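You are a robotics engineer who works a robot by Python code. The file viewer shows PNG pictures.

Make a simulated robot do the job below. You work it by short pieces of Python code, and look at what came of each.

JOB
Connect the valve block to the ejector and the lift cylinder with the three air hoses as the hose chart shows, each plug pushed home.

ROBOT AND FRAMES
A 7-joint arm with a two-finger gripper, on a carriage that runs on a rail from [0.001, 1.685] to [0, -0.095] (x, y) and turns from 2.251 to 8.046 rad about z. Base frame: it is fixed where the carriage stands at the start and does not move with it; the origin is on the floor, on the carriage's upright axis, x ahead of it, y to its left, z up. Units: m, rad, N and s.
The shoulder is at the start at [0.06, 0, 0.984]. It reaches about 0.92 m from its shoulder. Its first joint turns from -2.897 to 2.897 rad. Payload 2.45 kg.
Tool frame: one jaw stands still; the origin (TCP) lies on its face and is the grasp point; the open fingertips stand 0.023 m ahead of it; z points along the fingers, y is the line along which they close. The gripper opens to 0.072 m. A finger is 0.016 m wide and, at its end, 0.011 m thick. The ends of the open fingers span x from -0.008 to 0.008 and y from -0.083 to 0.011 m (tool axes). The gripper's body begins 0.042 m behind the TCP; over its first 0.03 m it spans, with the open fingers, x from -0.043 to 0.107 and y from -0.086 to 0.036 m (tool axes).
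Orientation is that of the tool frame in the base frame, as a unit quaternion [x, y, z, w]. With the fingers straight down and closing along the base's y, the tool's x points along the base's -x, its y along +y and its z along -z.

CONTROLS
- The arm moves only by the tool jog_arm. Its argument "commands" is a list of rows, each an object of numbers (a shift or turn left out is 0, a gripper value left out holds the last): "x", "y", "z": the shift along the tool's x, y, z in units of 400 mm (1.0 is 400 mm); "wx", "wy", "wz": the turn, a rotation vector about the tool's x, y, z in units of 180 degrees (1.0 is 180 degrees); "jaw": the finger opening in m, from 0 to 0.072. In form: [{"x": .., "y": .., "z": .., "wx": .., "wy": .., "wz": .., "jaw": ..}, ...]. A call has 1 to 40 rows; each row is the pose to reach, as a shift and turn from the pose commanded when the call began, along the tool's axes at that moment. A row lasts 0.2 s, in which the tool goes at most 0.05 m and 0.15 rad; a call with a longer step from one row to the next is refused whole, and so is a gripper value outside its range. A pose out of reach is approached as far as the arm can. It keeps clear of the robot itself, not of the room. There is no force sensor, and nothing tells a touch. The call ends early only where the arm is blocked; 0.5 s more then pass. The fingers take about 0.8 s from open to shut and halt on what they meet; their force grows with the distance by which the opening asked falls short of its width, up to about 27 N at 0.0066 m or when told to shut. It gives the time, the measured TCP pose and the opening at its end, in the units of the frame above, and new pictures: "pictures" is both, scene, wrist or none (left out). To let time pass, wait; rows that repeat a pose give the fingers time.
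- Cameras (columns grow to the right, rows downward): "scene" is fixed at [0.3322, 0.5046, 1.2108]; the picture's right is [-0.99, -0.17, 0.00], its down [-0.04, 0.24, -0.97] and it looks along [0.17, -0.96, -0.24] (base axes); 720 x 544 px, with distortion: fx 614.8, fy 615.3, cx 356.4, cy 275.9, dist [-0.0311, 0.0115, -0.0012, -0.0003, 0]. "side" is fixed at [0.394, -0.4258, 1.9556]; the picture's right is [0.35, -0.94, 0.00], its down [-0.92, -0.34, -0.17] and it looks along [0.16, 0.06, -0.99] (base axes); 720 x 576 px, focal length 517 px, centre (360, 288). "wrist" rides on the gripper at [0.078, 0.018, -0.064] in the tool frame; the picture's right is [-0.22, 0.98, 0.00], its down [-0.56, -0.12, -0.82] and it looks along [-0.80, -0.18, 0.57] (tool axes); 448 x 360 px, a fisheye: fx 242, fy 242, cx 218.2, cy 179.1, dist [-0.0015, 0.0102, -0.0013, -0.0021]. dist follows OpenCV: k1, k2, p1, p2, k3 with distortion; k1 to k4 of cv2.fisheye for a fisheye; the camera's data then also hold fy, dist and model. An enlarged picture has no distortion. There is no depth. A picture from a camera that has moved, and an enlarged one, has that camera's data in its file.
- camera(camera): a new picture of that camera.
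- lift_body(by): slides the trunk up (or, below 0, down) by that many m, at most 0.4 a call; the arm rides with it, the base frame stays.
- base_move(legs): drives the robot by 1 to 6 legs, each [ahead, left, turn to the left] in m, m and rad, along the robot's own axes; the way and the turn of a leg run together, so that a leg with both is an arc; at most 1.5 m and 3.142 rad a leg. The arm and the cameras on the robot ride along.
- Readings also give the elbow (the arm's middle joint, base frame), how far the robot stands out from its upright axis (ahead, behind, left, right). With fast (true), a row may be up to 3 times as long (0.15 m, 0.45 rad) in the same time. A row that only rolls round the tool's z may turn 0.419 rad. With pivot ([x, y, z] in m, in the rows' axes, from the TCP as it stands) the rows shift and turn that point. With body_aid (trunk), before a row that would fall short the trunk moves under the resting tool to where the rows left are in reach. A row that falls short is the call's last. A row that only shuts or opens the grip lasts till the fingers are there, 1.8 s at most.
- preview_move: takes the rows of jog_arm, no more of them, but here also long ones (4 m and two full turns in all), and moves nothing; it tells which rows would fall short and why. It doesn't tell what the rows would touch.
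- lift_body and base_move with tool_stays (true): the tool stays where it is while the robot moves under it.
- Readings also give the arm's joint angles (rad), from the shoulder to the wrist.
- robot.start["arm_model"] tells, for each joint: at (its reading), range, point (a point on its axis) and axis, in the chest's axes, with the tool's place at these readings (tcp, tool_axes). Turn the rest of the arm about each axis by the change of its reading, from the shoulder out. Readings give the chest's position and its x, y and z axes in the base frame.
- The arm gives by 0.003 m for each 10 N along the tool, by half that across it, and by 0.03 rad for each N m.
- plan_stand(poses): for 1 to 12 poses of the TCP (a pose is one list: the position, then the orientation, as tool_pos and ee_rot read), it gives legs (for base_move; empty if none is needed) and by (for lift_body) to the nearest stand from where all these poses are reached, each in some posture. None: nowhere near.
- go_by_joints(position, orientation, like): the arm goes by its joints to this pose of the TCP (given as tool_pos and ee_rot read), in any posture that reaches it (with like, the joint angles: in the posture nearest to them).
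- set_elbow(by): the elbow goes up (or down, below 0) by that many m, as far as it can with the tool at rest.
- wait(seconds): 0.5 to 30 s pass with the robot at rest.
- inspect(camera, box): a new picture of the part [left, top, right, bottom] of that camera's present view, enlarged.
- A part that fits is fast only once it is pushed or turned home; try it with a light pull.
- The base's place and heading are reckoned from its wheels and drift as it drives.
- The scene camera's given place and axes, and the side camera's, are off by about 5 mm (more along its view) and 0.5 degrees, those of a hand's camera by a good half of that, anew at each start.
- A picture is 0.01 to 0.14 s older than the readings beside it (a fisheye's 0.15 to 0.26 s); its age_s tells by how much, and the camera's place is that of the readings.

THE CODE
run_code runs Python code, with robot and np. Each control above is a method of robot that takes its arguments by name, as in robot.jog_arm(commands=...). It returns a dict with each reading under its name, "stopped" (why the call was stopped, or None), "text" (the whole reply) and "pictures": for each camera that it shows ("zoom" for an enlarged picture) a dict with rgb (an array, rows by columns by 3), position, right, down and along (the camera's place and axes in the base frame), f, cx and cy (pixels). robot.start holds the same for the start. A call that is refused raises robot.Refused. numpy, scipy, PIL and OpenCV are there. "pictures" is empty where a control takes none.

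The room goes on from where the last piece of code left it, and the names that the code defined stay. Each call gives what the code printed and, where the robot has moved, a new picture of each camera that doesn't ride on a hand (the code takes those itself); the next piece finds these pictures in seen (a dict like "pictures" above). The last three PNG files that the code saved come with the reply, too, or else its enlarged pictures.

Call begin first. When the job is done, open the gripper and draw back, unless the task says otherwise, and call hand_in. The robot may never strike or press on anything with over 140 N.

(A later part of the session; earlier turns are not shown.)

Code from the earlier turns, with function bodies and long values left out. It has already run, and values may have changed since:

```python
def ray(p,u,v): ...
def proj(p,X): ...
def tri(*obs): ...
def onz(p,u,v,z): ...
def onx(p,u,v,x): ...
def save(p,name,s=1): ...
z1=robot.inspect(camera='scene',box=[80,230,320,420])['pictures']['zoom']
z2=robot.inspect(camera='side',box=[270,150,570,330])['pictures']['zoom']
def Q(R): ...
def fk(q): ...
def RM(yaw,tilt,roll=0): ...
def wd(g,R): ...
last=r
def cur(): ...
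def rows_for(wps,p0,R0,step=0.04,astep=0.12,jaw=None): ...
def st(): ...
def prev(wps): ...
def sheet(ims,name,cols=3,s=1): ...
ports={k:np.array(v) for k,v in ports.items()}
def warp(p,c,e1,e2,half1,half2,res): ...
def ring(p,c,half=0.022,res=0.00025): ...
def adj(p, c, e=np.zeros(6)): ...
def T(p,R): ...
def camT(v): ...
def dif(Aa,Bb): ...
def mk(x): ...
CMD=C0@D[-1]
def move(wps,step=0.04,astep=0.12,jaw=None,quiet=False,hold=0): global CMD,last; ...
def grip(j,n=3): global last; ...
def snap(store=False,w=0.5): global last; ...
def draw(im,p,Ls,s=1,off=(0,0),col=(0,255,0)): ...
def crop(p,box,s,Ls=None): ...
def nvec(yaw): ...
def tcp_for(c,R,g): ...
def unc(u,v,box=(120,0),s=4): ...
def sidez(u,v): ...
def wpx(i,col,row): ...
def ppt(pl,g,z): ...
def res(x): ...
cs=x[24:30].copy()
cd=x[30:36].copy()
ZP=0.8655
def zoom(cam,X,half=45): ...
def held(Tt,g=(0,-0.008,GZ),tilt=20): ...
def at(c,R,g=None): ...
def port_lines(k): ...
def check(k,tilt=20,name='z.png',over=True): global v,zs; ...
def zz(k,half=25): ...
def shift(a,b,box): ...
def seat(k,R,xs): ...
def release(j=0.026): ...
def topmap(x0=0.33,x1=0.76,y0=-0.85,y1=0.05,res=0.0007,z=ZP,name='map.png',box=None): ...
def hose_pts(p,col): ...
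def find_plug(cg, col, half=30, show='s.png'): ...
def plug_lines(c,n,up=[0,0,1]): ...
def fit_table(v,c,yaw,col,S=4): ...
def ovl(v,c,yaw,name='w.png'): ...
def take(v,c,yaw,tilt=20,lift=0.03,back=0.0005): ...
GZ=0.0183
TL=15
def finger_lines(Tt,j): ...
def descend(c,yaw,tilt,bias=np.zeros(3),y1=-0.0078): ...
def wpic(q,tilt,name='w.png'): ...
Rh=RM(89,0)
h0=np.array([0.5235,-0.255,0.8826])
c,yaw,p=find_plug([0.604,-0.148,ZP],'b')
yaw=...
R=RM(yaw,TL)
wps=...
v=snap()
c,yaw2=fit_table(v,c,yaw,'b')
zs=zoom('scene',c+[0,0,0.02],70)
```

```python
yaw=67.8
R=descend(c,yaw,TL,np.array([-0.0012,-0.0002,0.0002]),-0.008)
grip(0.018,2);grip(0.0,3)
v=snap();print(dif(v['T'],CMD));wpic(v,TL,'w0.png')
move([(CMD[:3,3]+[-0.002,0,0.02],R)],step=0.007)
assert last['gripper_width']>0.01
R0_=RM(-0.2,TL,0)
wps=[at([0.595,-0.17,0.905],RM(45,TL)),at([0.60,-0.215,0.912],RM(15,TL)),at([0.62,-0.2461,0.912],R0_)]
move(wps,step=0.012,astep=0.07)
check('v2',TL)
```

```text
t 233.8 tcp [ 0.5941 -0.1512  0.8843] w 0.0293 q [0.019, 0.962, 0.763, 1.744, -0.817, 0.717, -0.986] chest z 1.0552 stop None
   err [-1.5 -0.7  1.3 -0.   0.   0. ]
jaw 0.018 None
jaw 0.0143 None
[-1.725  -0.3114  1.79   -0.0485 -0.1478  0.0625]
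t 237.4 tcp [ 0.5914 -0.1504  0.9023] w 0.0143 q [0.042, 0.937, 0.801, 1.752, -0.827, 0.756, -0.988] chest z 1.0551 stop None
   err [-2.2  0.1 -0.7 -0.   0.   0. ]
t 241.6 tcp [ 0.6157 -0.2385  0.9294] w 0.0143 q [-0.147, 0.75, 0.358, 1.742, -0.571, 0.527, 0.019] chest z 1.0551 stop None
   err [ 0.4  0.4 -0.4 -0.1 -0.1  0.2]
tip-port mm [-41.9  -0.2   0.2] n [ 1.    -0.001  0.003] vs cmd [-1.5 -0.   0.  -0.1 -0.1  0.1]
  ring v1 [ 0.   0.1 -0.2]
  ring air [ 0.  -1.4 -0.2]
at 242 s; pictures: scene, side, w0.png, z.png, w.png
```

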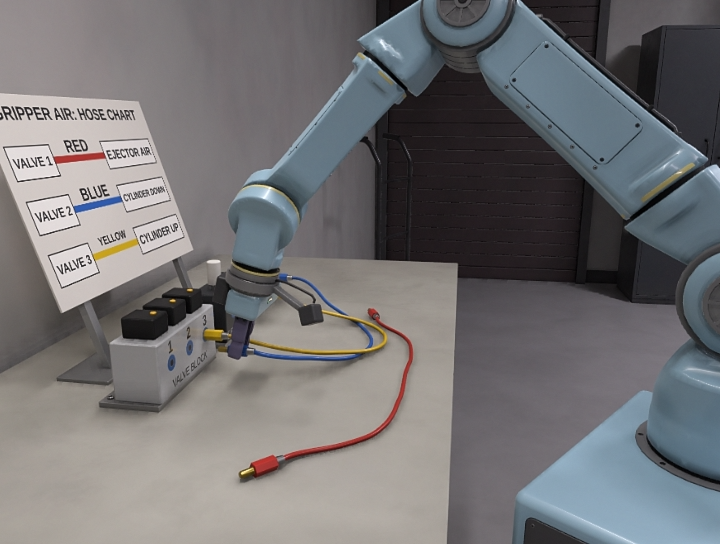

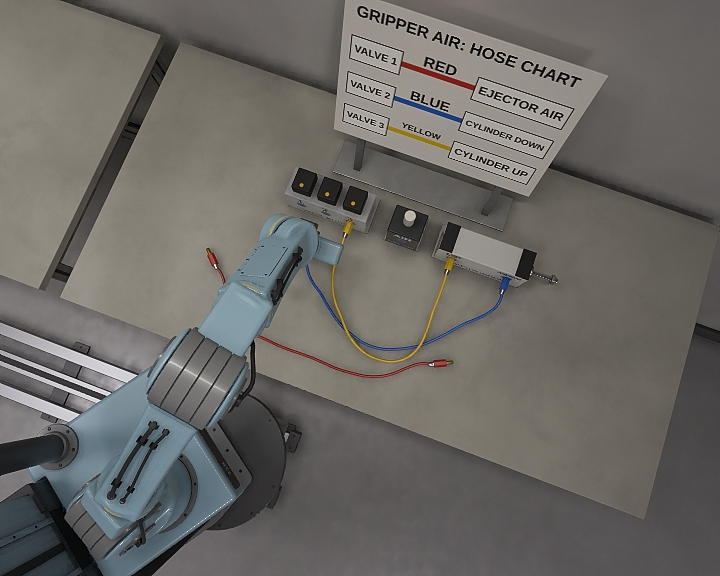

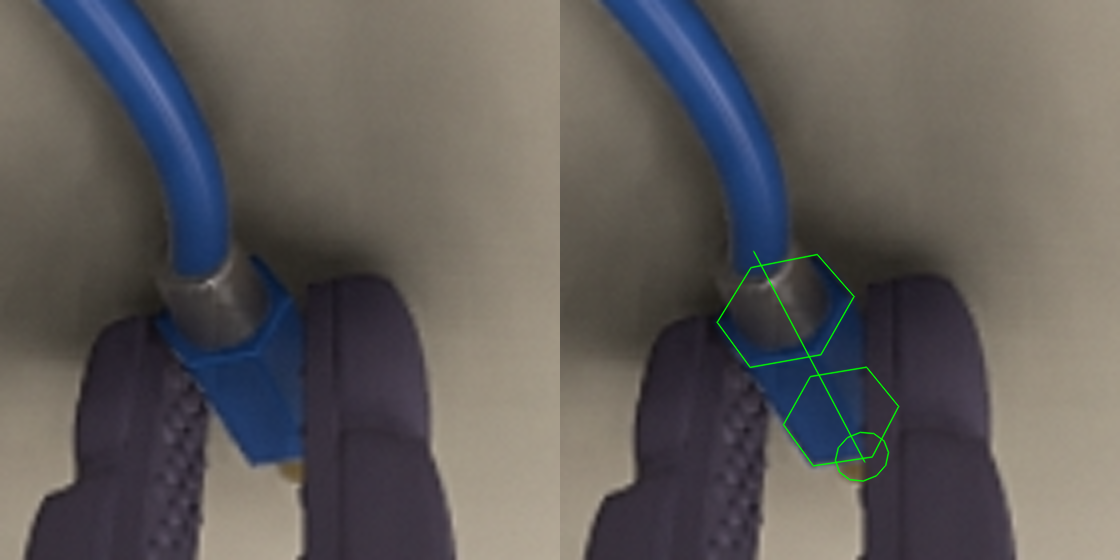

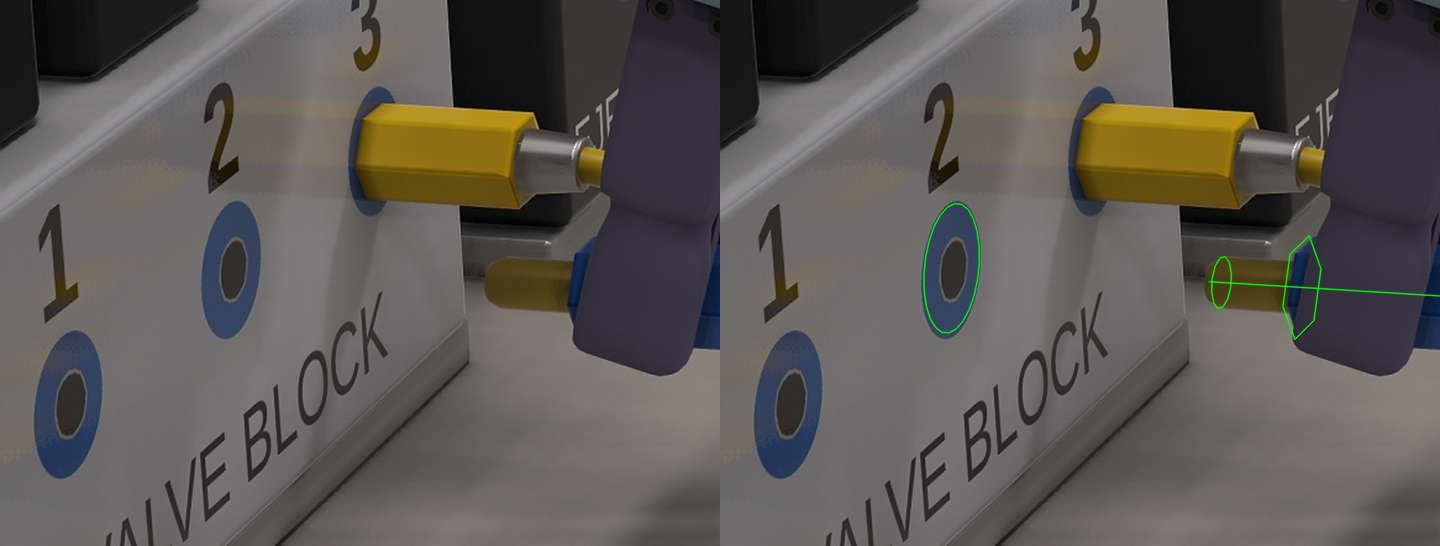

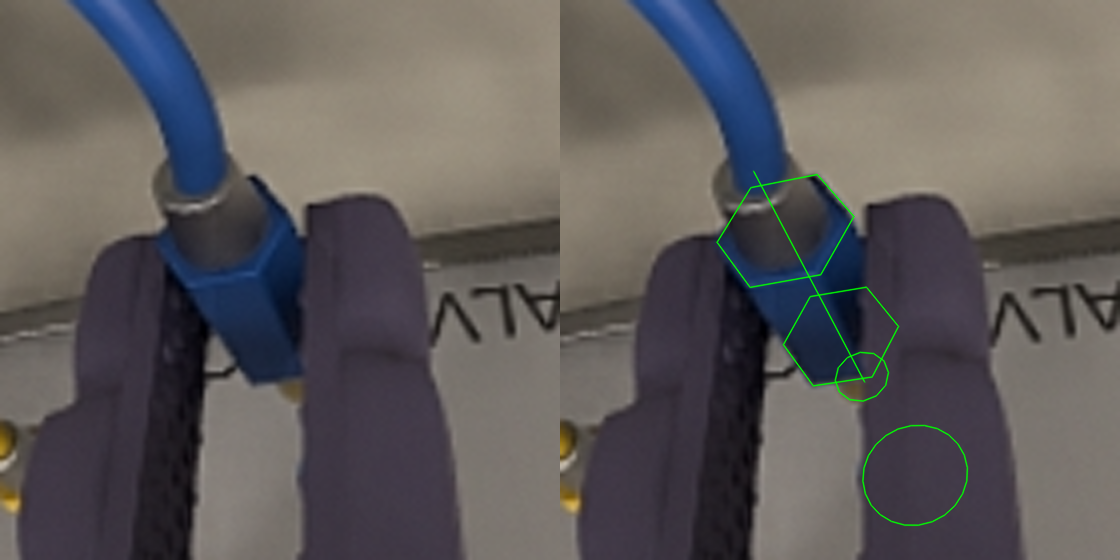

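```python
off=np.array([0,0.0002,-0.0005])
move([at(ports['v2']+off+[-0.043,0,0],R0_),at(ports['v2']+off+[-0.033,0,0],R0_)],step=0.008)
check('v2',TL)
```

```text
t 243.7 tcp [ 0.6497 -0.2385  0.93  ] w 0.0143 q [-0.173, 0.817, 0.363, 1.597, -0.581, 0.62, -0.026] chest z 1.0551 stop None
   err [-1.   0.1  0.8 -0.1 -0.1  0.2]
tip-port mm [-5.6  0.1 -0.8] n [ 1.    -0.003  0.001] vs cmd [-0.6  0.1 -0.4 -0.3 -0.1  0. ]
  ring v1 [0.  0.3 0.1]
  ring air [ 0.  -0.3  0.5]
at 244 s; pictures: scene, side, z.png, w.png
```

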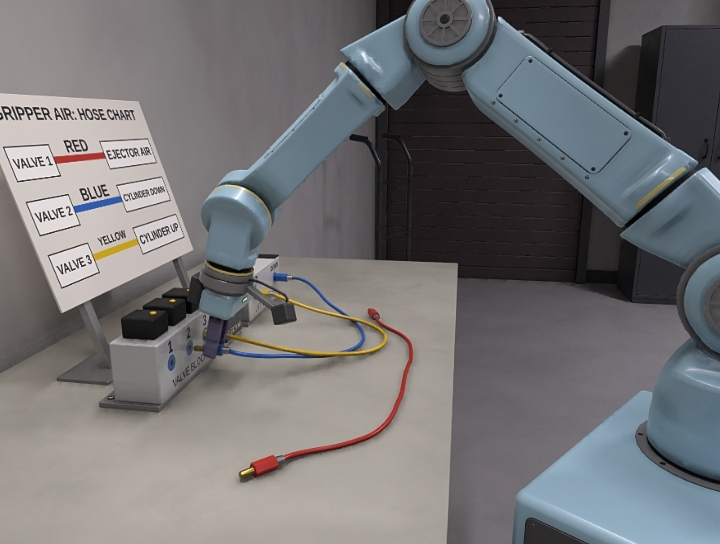

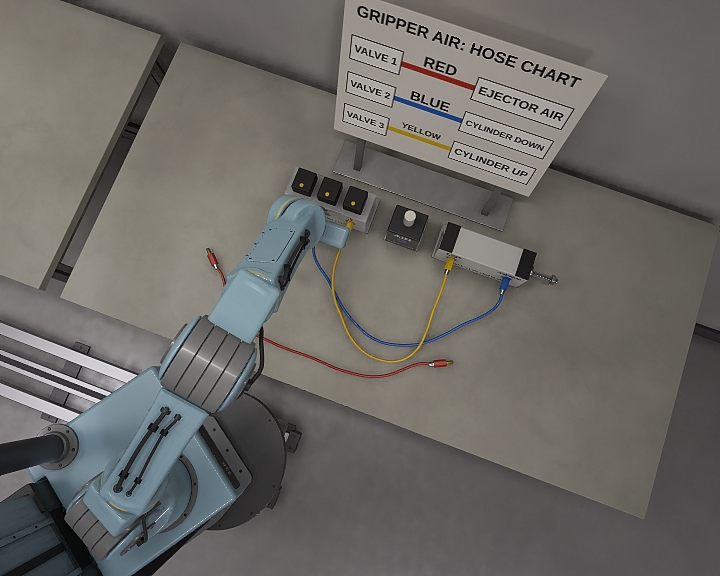

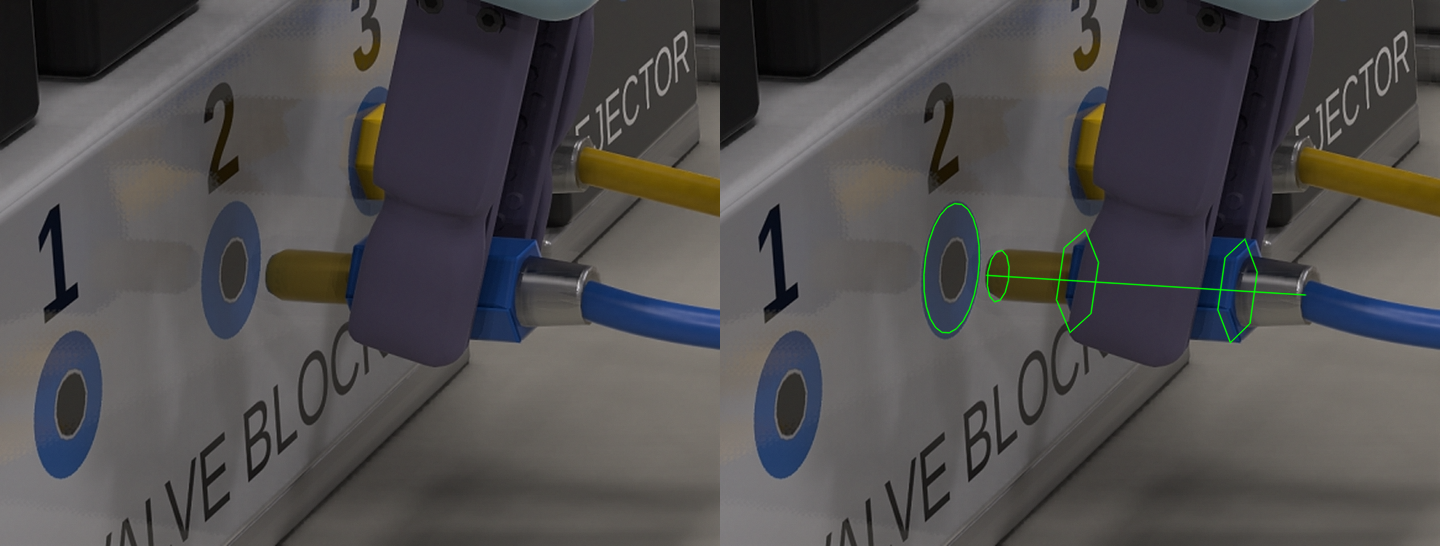

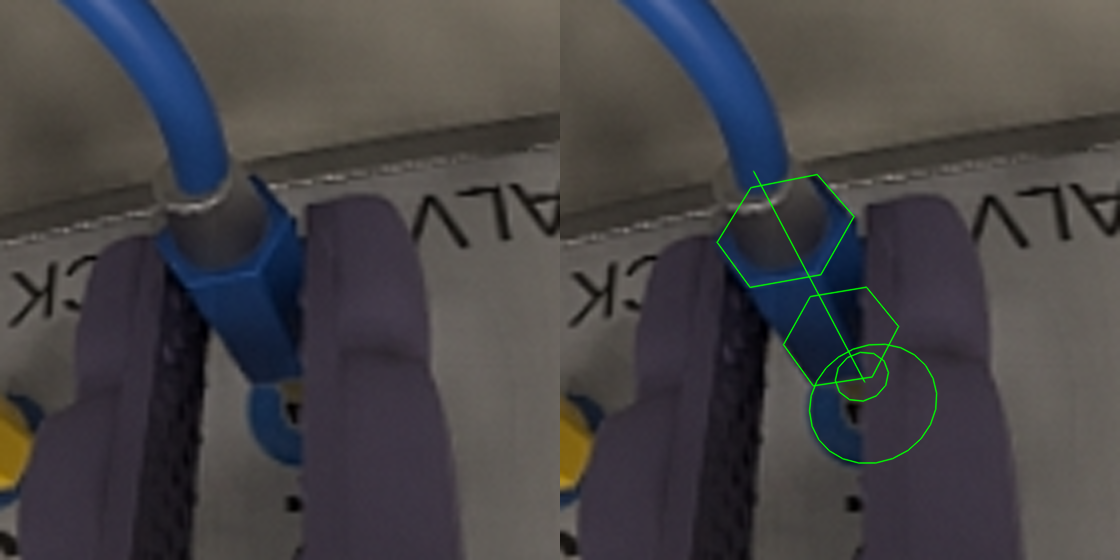

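```python
off=np.array([0,0.0003,-0.0003])
move([at(ports['v2']+off+[-0.031,0,0],R0_),at(ports['v2']+off+[-0.019,0,0],R0_)],step=0.002)
check('v2',TL)
save(zoom('scene',ports['v2']+[-0.005,0,0.045],65),'c.png')
```

```text
t 246.4 tcp [ 0.6626 -0.2391  0.9296] w 0.0143 q [-0.182, 0.841, 0.367, 1.541, -0.585, 0.66, -0.049] chest z 1.0551 stop None
   err [-2.1 -0.6  0.2 -0.1  0.1  0.2]
tip-port mm [ 7.7  0.5 -0.7] n [ 1.    -0.    -0.002] vs cmd [-1.3  0.2 -0.4 -0.2  0.1  0.2]
  ring v1 [0.  0.4 0.7]
  ring air [0.  3.6 1.2]
at 247 s; pictures: scene, side, z.png, w.png, c.png
```

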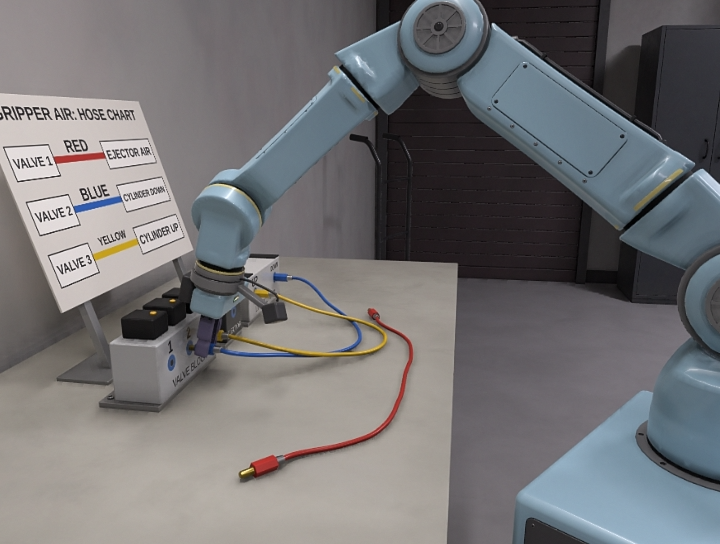

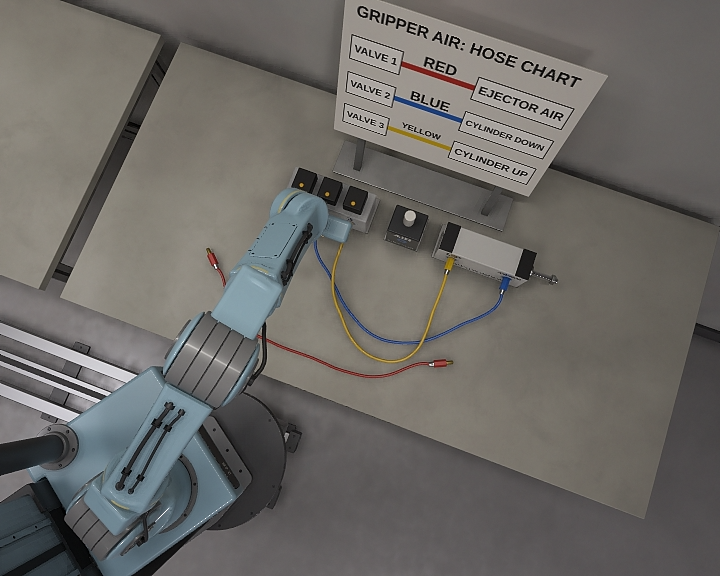

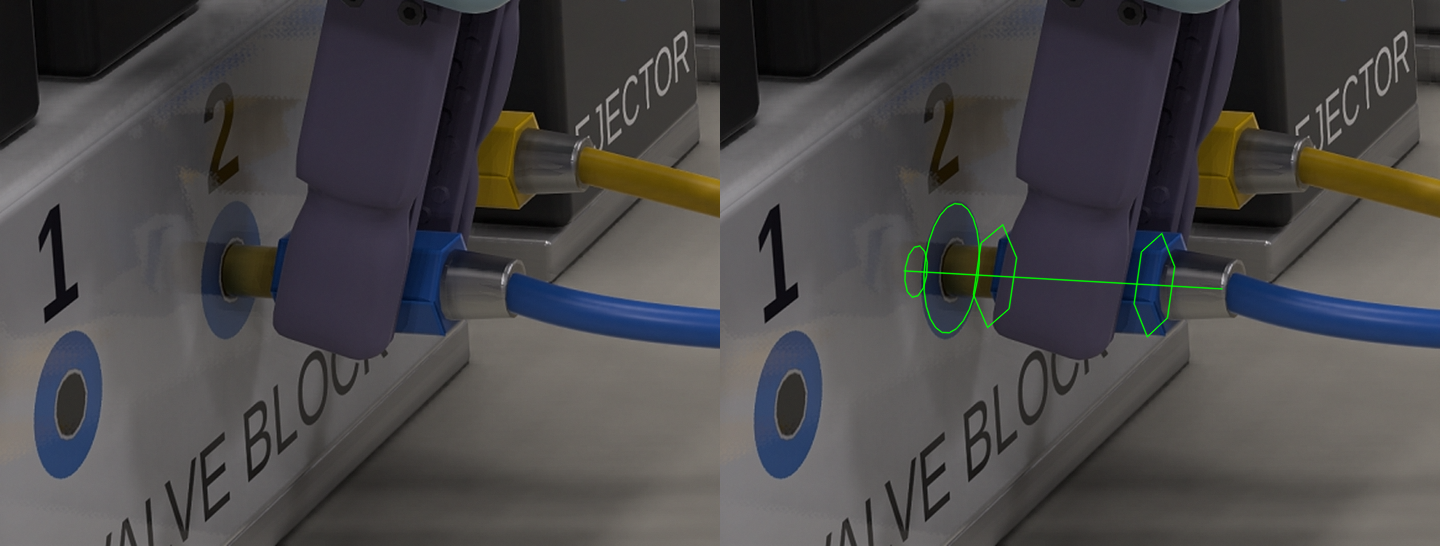

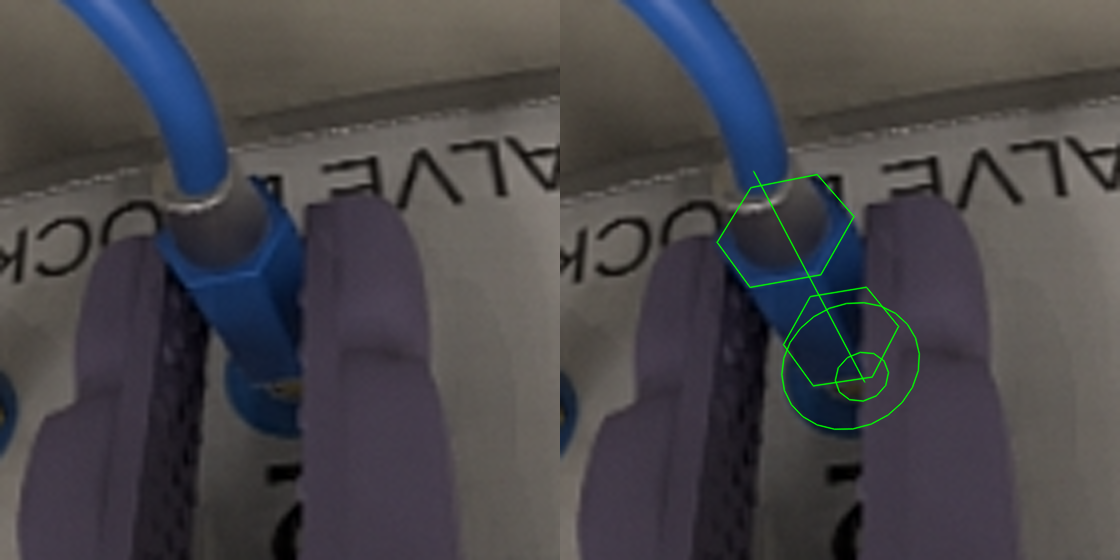

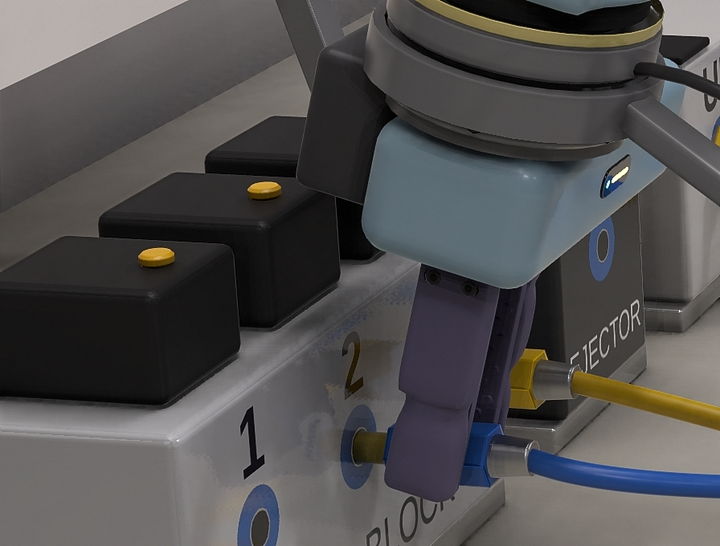

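```python
o=seat('v2',R0_,[-0.011,-0.007,-0.005,-0.0035,-0.014,-0.006,-0.0105])
sheet([q['rgb'] for q in (o[3],o[-1])],'z.png',2)
save(zoom('scene',ports['v2']+[-0.005,0,0.045],65),'c.png')
```

```text
cmd x -0.011 give mm [-5.2 -0.2  0. ] plug moved in mm 0.0 down 0.0 1.0 jaw 0.0143
cmd x -0.007 give mm [-4.5  1.3 -0.6] plug moved in mm 4.55 down -0.2 0.92 jaw 0.0143
cmd x -0.005 give mm [-6.2  0.1  0.3] plug moved in mm 4.65 down -0.3 0.91 jaw 0.0143
cmd x -0.0035 give mm [-8.  -0.3 -0. ] plug moved in mm 4.65 down -0.3 0.91 jaw 0.0143
cmd x -0.014 give mm [ 2.5 -0.5  0. ] plug moved in mm 4.35 down 0.3 0.92 jaw 0.0143
cmd x -0.006 give mm [-5.   0.1  0.6] plug moved in mm 4.55 down -0.2 0.92 jaw 0.0143
cmd x -0.0105 give mm [-1.   1.4 -0.7] plug moved in mm 4.55 down 0.0 0.93 jaw 0.0143
at 258 s; pictures: scene, side, z.png, c.png
```

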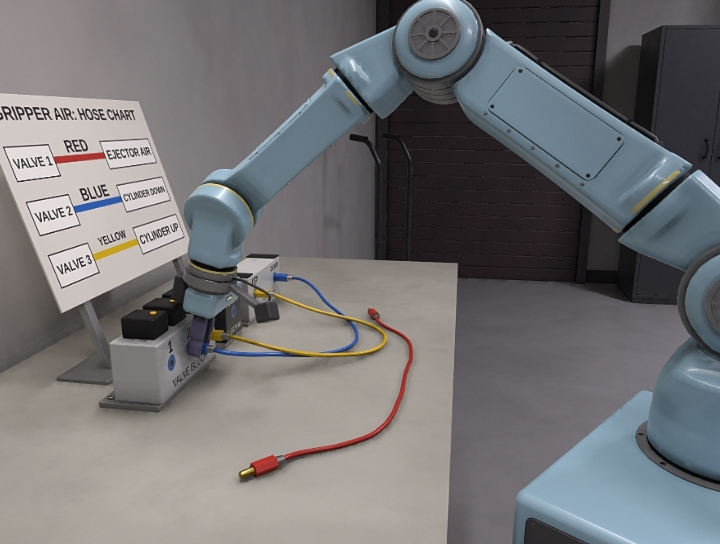

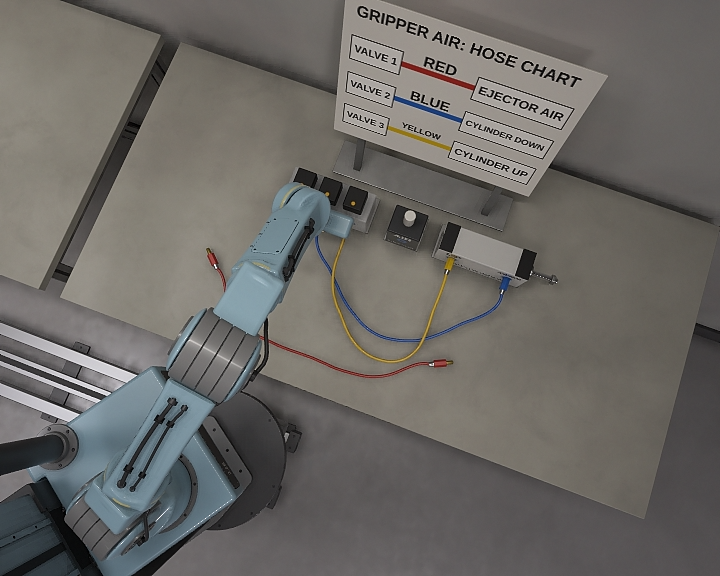

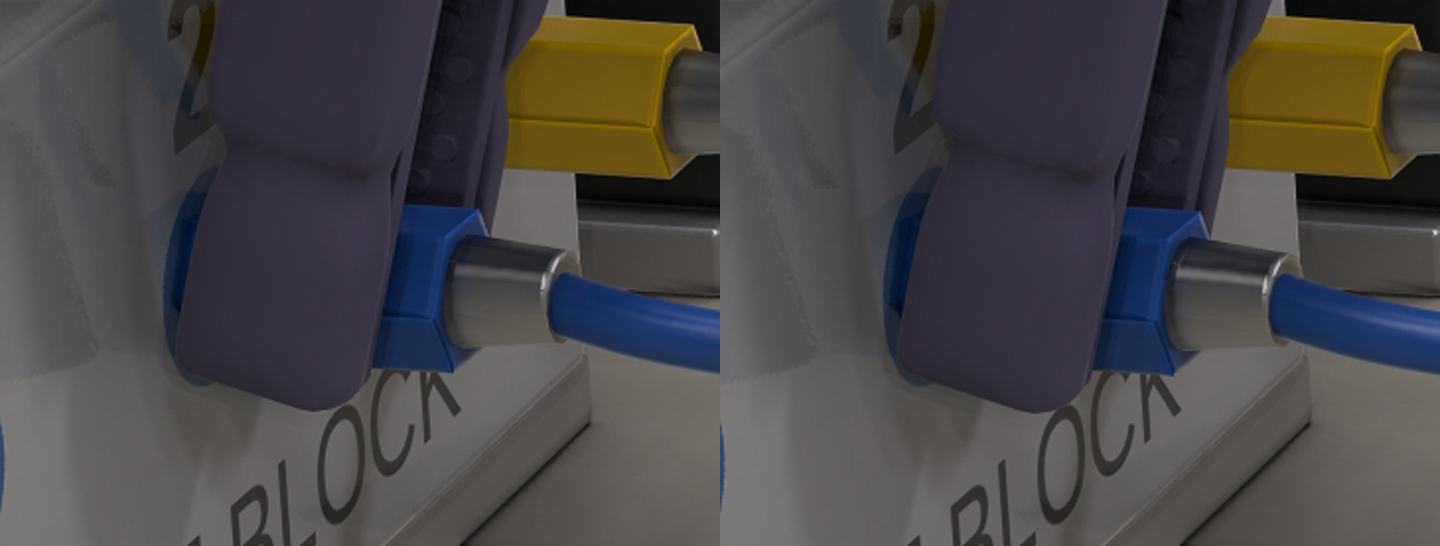

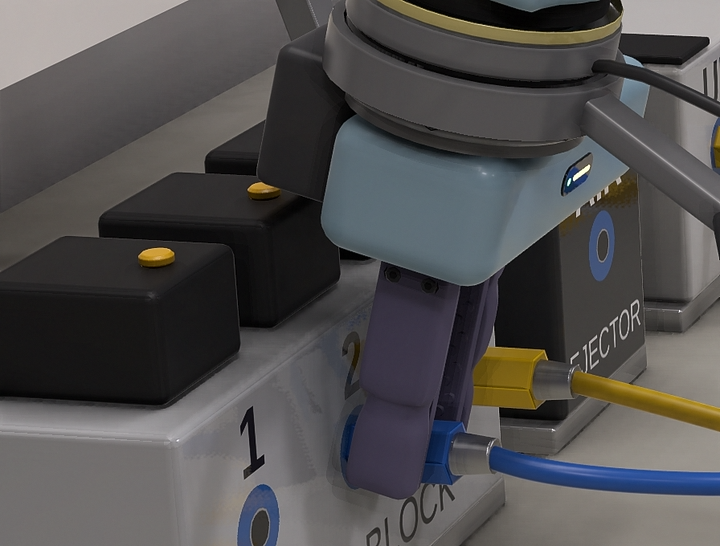

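```python
release()
move([([0.56,-0.22,1.04],RM(0,15))])
print('silencer top',tri((adj(z1,cs),401,91),(adj(z2,cd),335,229)))
print('silencer left/right',onx(adj(z1,cs),382,120,0.72),onx(adj(z1,cs),423,120,0.72))
sheet([zz('v2')['rgb'],zz('down')['rgb']],'z.png',2)
topmap()
c,yaw,p=find_plug([0.48,-0.577,ZP],'r')
if yaw>0: yaw-=180
save(draw(p['rgb'].copy(),p,plug_lines(c,nvec(yaw))),'s.png')
```

```text
jaw 0.0255 None
t 260.4 tcp [ 0.6497 -0.2348  0.977 ] w 0.0255 q [-0.147, 0.75, 0.414, 1.569, -0.588, 0.744, -0.077] chest z 1.0547 stop None
   err [-0.6 -0.3 -0.7  0.2  0.2 -0.1]
t 262.0 tcp [ 0.5588 -0.2211  1.0406] w 0.0255 q [-0.038, 0.48, 0.489, 1.869, -0.499, 0.698, -0.093] chest z 1.0547 stop None
   err [-1.2 -1.1  0.6 -0.   0.1  0.1]
silencer top (array([ 0.717 , -0.4146,  0.9949]), [0.0002, 0.0002])
silencer left/right [ 0.72   -0.3934  0.983 ] [ 0.72   -0.4521  0.9688]
side: centre [ 0.4805 -0.5819  0.8655] yaw 114.9 or -65.1 size 19.9 15.5
at 262 s; pictures: scene, side, z.png, map.png, s.png
```

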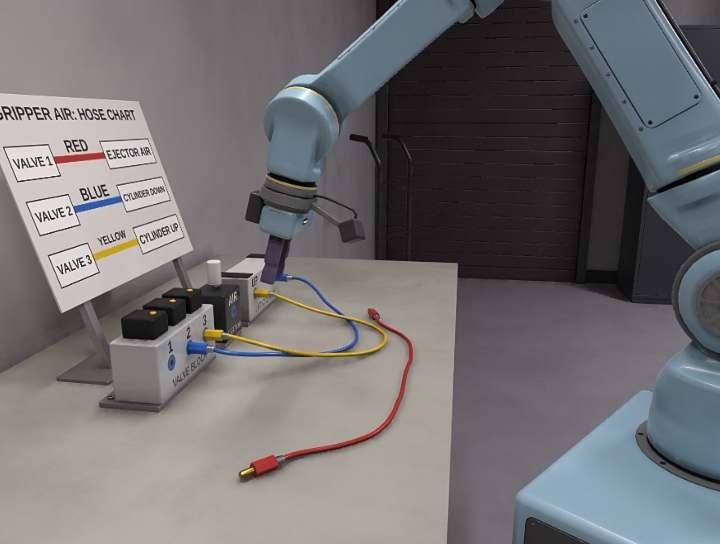

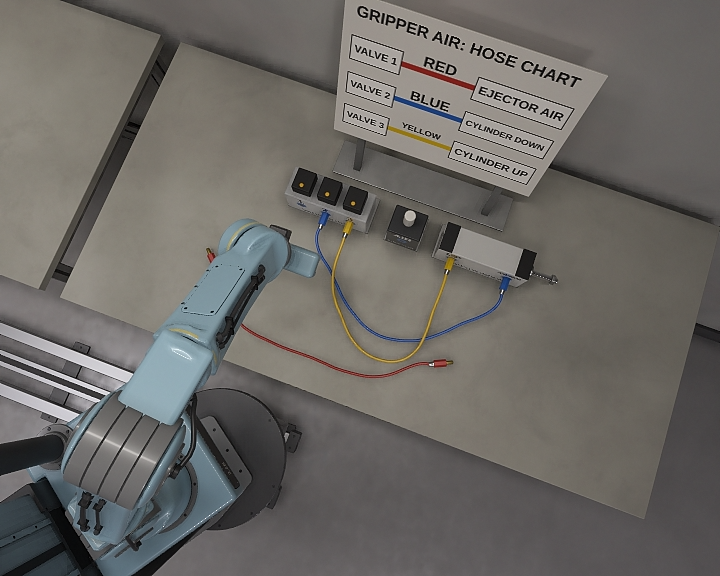

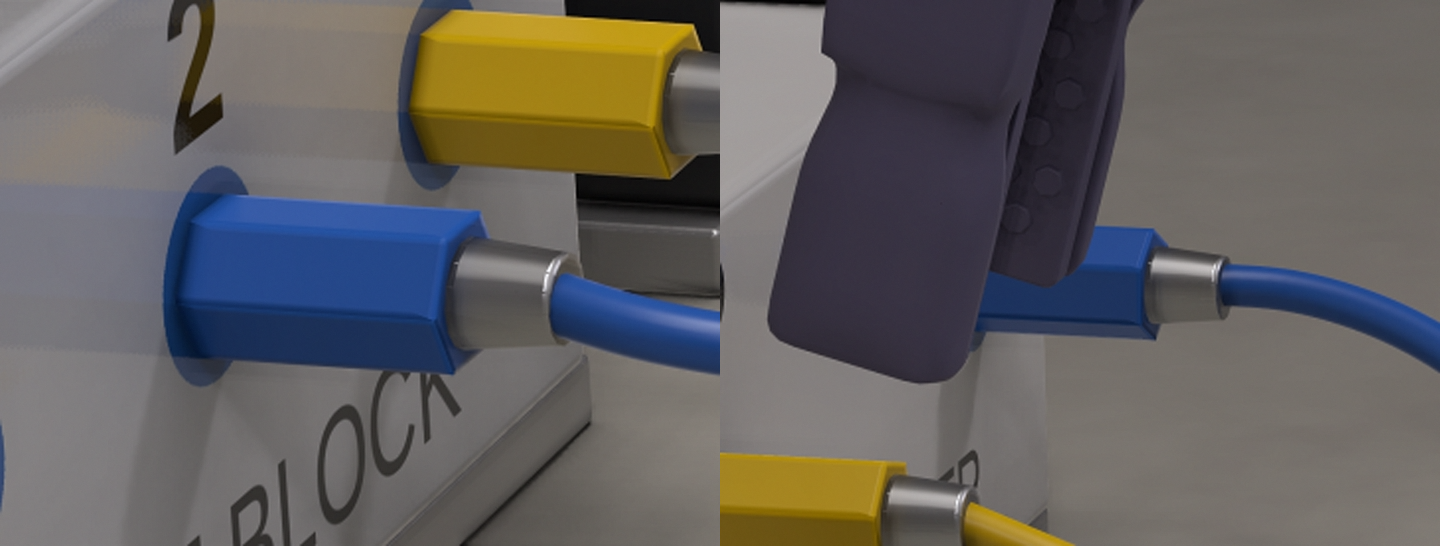

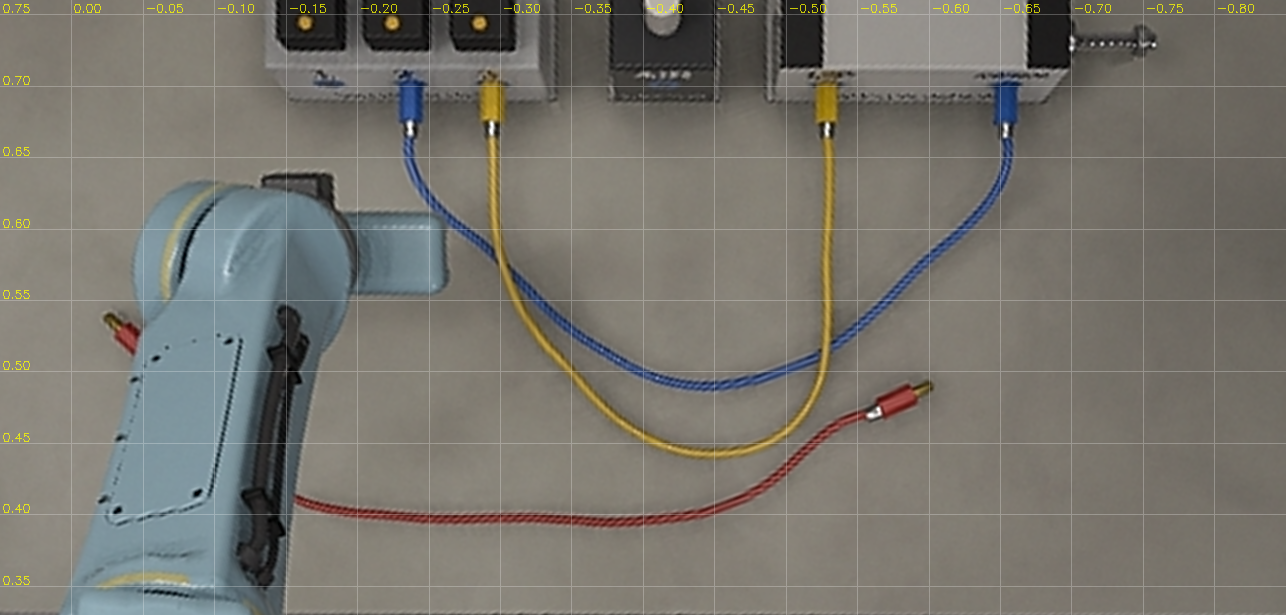

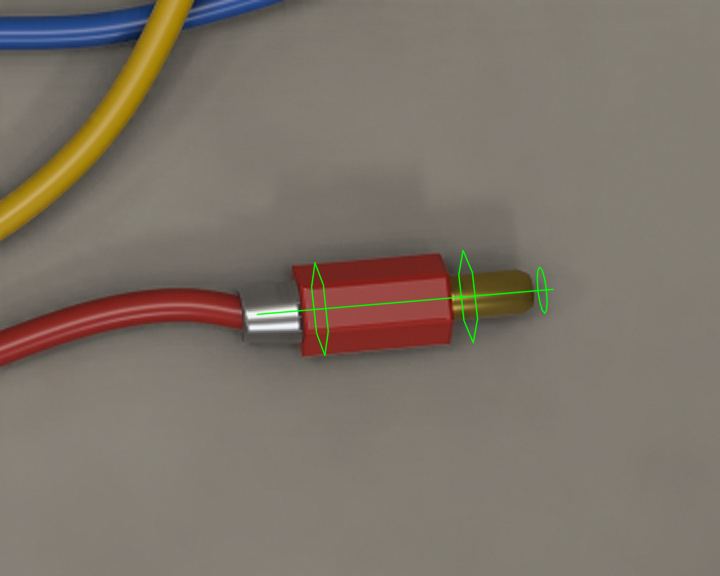

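```python
c=c-nvec(yaw)*0.0042
TL=17;GZ=0.0184
R=RM(yaw,TL);grip(0.03,2)
wps=[([0.50,-0.45,1.03],RM(-40,15)),(tcp_for(c+[0,0,0.09],R,[0,-0.013,GZ]),R),(tcp_for(c+[0,0,0.016],R,[0,-0.013,GZ]),R)]
move(wps,step=0.03)
v=snap();print(dif(v['T'],CMD));c,yaw2=fit_table(v,c,yaw,'r');ovl(v,c,yaw2);print(yaw,yaw2)
print('plug in tool',(np.linalg.inv(v['T'])@np.r_[c,1])[:3]*1000)
zs=zoom('scene',c+[0,0,0.02],45);sheet([zs['rgb'],draw(zs['rgb'].copy(),zs,plug_lines(c,nvec(yaw))+finger_lines(v['T'],0.03))],'z.png',2)
```

```text
jaw 0.0297 None
t 266.5 tcp [ 0.4891 -0.5695  0.8983] w 0.0297 q [0.159, 0.857, 0.005, 1.566, -0.394, 0.525, 0.466] chest z 1.0546 stop None
   err [ 0.9 -1.8 -0.8 -0.1 -0.  -0.1]
[ 1.4636 -1.9787 -2.0142 -0.0646 -0.0236 -0.1528]
fit along,left,yaw [0.32 1.9  1.21] [ 0.4805 -0.5776  0.8655]
-65.05609893798828 -63.84578863228015
plug in tool [  6.1327 -11.571   31.1552]
at 267 s; pictures: scene, side, w.png, z.png
```

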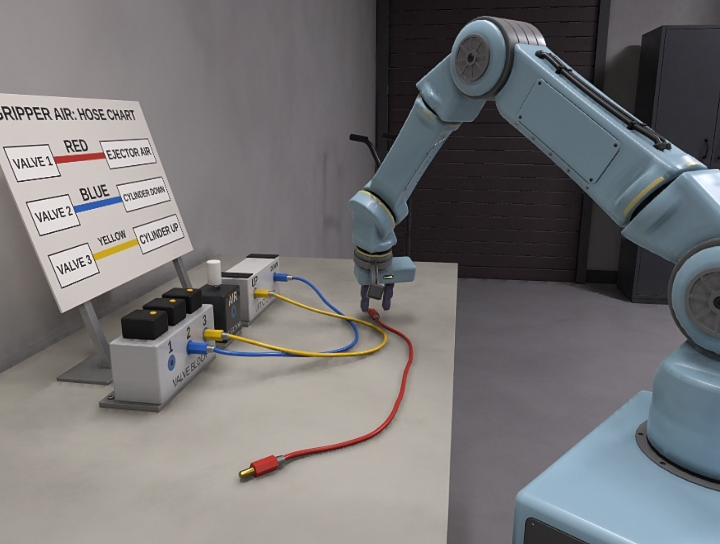

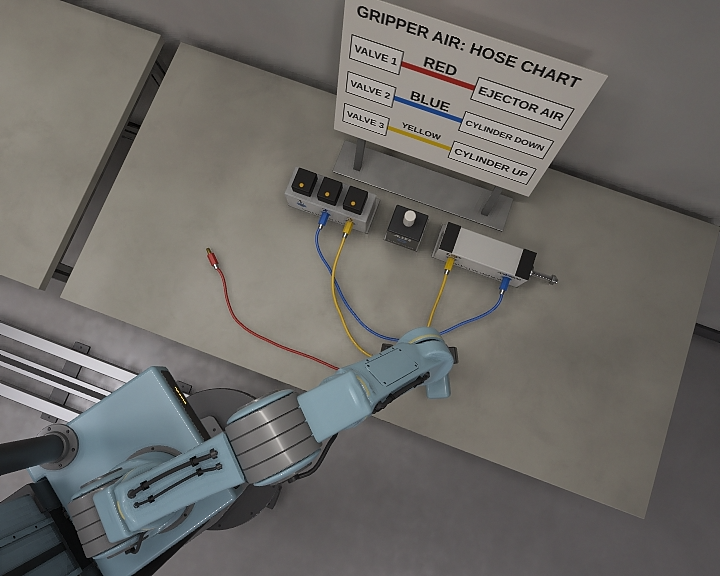

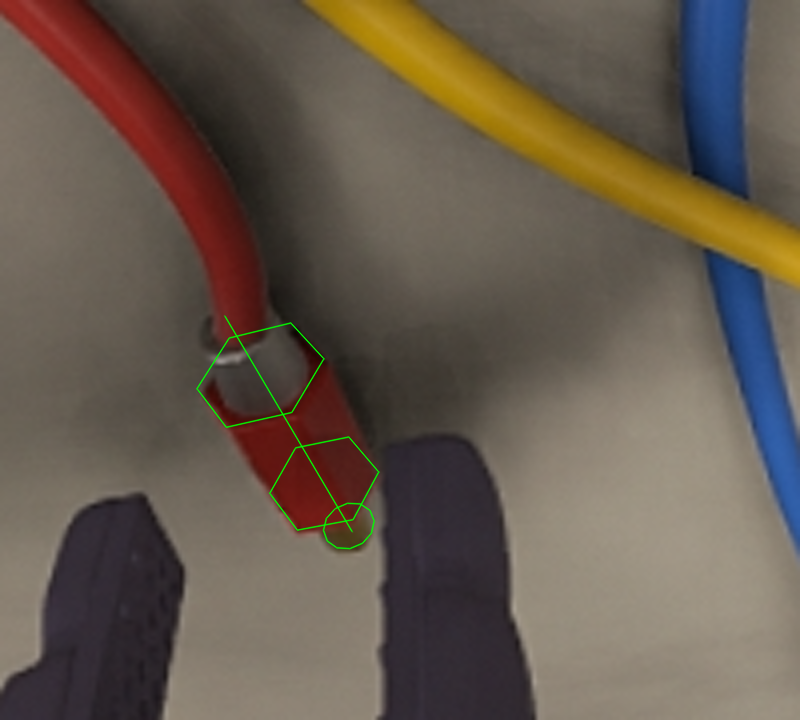

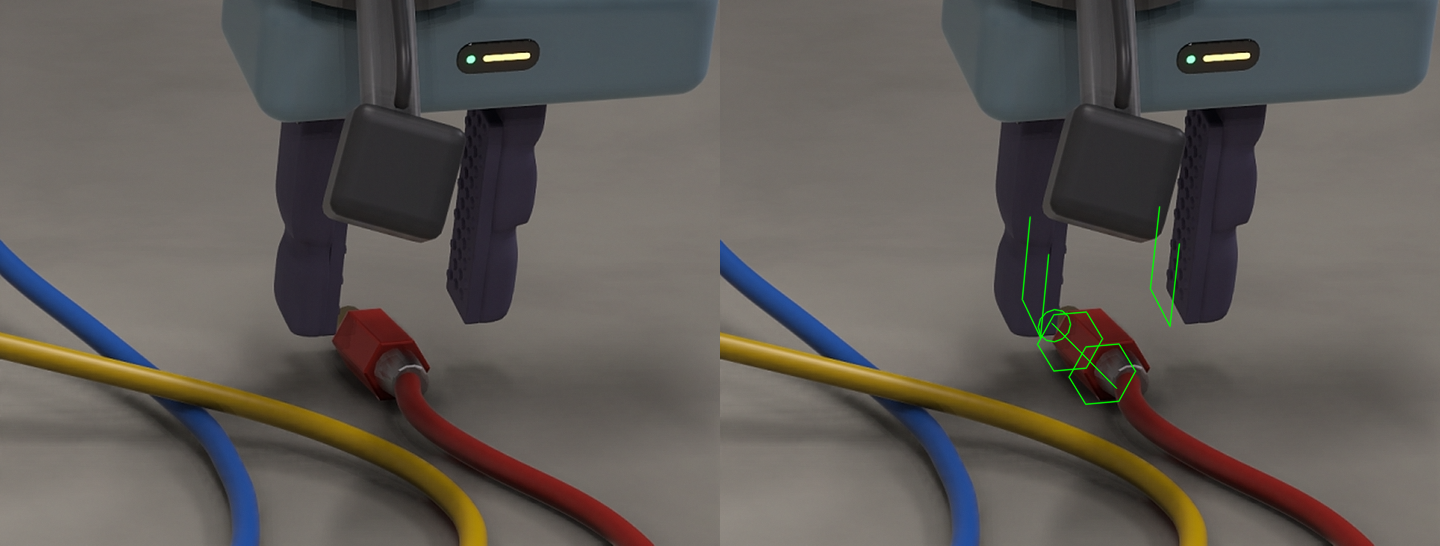

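```python
yaw=-64.7
R=descend(c,yaw,TL,np.array([0.0013,-0.0022,-0.0009]),-0.008)
grip(0.018,2);grip(0.0,3)
G=np.array([0,-0.0072,0.0186])
v=snap();print(dif(v['T'],CMD));wpic(v,TL,'w0.png')
move([(CMD[:3,3]+[0,0,0.03],R)],step=0.007)
assert last['gripper_width']>0.01
R0_=RM(-0.2,TL,0)
wps=[at([0.50,-0.575,0.97],RM(-60,TL)),at([0.55,-0.53,0.99],RM(-40,TL)),at([0.60,-0.45,0.98],RM(-10,TL)),at([0.625,-0.4158,0.925],R0_)]
move(wps,step=0.014,astep=0.07)
check('air',TL)
```

```text
t 268.6 tcp [ 0.4854 -0.567   0.8841] w 0.0297 q [0.159, 0.873, 0.002, 1.587, -0.389, 0.483, 0.478] chest z 1.0546 stop None
   err [ 1.2  0.1  0.1  0.  -0.2  0.1]
jaw 0.0176 None
jaw 0.0145 None
[ 0.8208 -0.2557  1.0122  0.0229  0.0507  0.0329]
t 272.4 tcp [ 0.4847 -0.5671  0.9146] w 0.0145 q [0.166, 0.824, 0.012, 1.581, -0.394, 0.546, 0.443] chest z 1.0546 stop None
   err [ 0.5 -0.   0.6  0.  -0.2  0.1]
t 277.6 tcp [ 0.6204 -0.4103  0.9426] w 0.0145 q [0.169, 0.867, 0.463, 1.482, -0.553, 0.707, -0.403] chest z 1.0543 stop None
   err [ 0.8 -1.7 -0.2 -0.3  0.1 -0.2]
tip-port mm [-34.1   0.6  11.7] n [ 1.    -0.006 -0.002] vs cmd [ 0.6  0.8 -1.3 -0.2  0.1 -0.2]
at 278 s; pictures: scene, side, w0.png, z.png, w.png
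```

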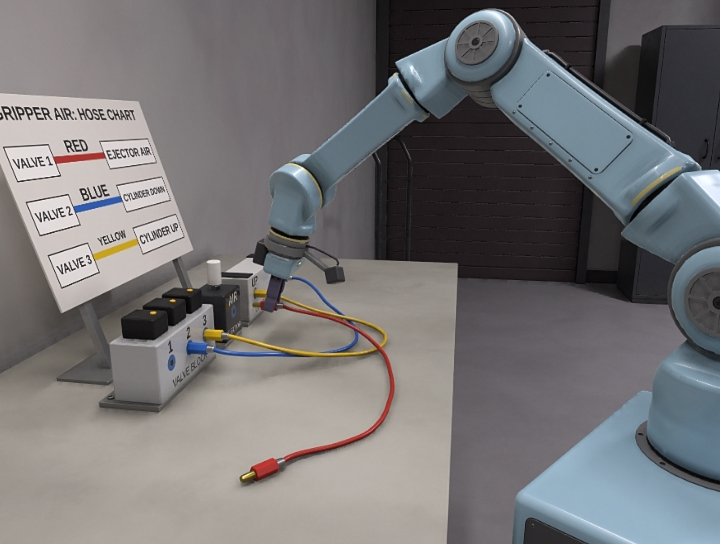

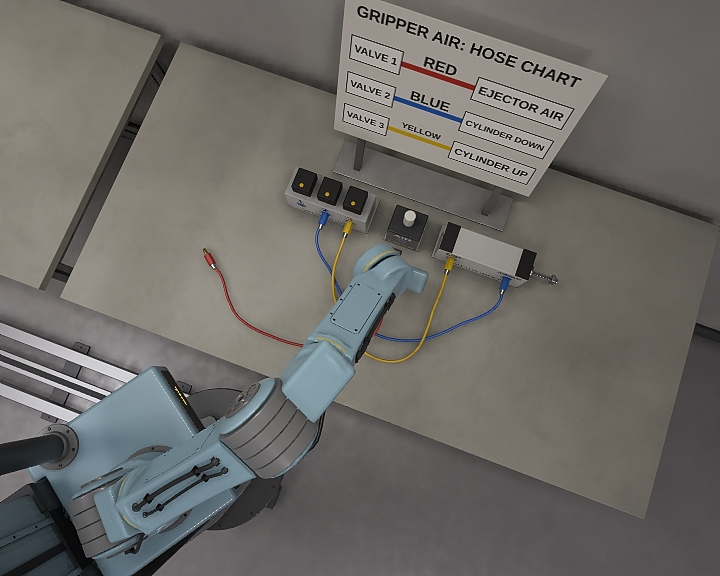

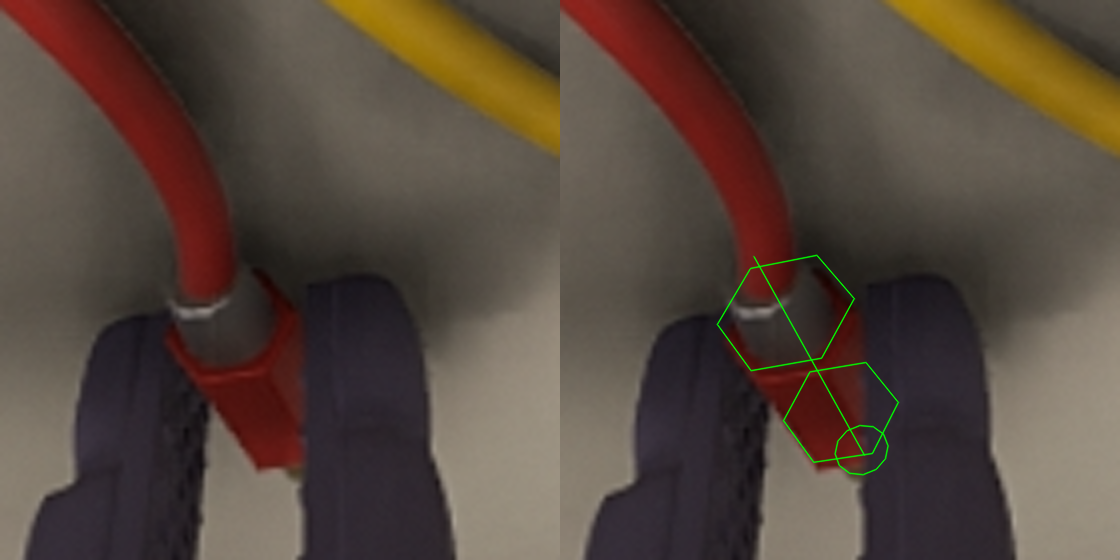

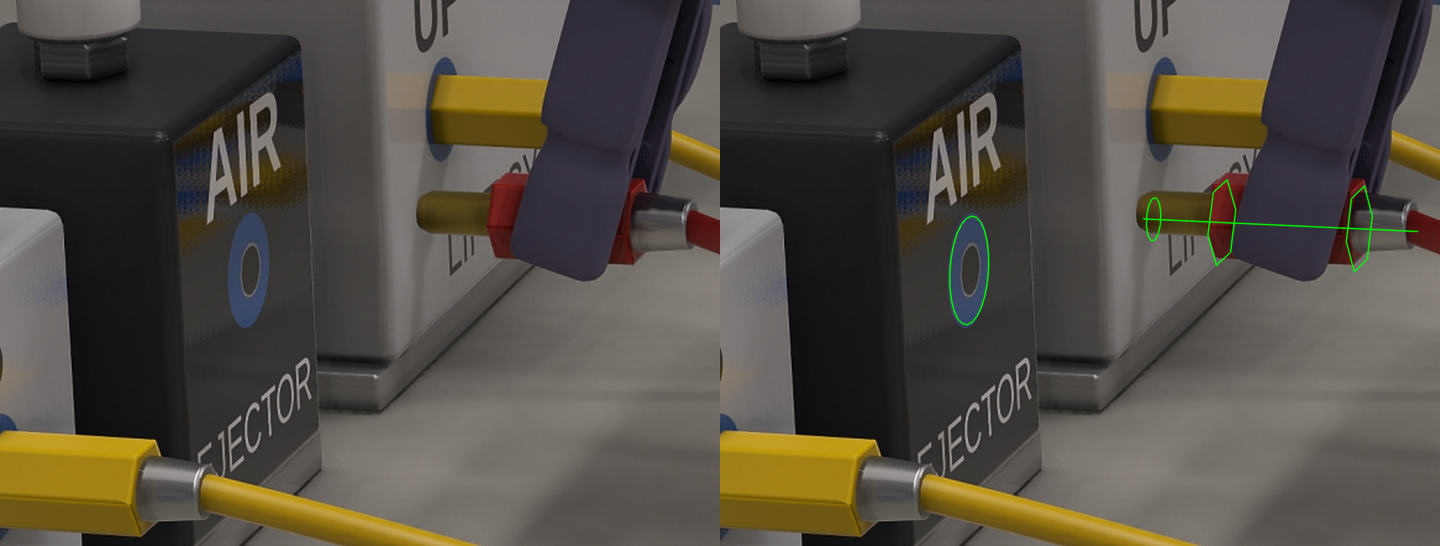

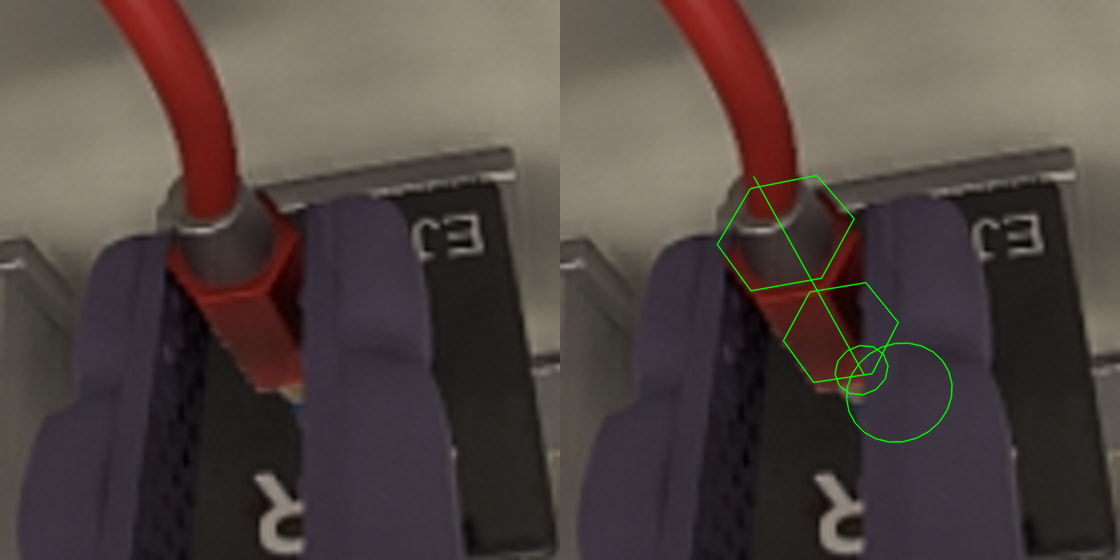

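```python
off=np.array([0,0.0002,-0.0005])
move([at(ports['air']+off+[-0.045,0,0],R0_),at(ports['air']+off+[-0.035,0,0],R0_)],step=0.008)
check('air',TL)
```

```text
t 279.5 tcp [ 0.6473 -0.409   0.929 ] w 0.0145 q [0.12, 0.935, 0.445, 1.37, -0.565, 0.75, -0.412] chest z 1.0543 stop None
   err [-0.  -0.6 -0.3 -0.3  0.1 -0.2]
tip-port mm [-6.2 -0.1 -0.9] n [ 1.    -0.006 -0.001] vs cmd [ 0.9 -0.1 -0.3 -0.2  0.1 -0.1]
at 280 s; pictures: scene, side, z.png, w.png
```

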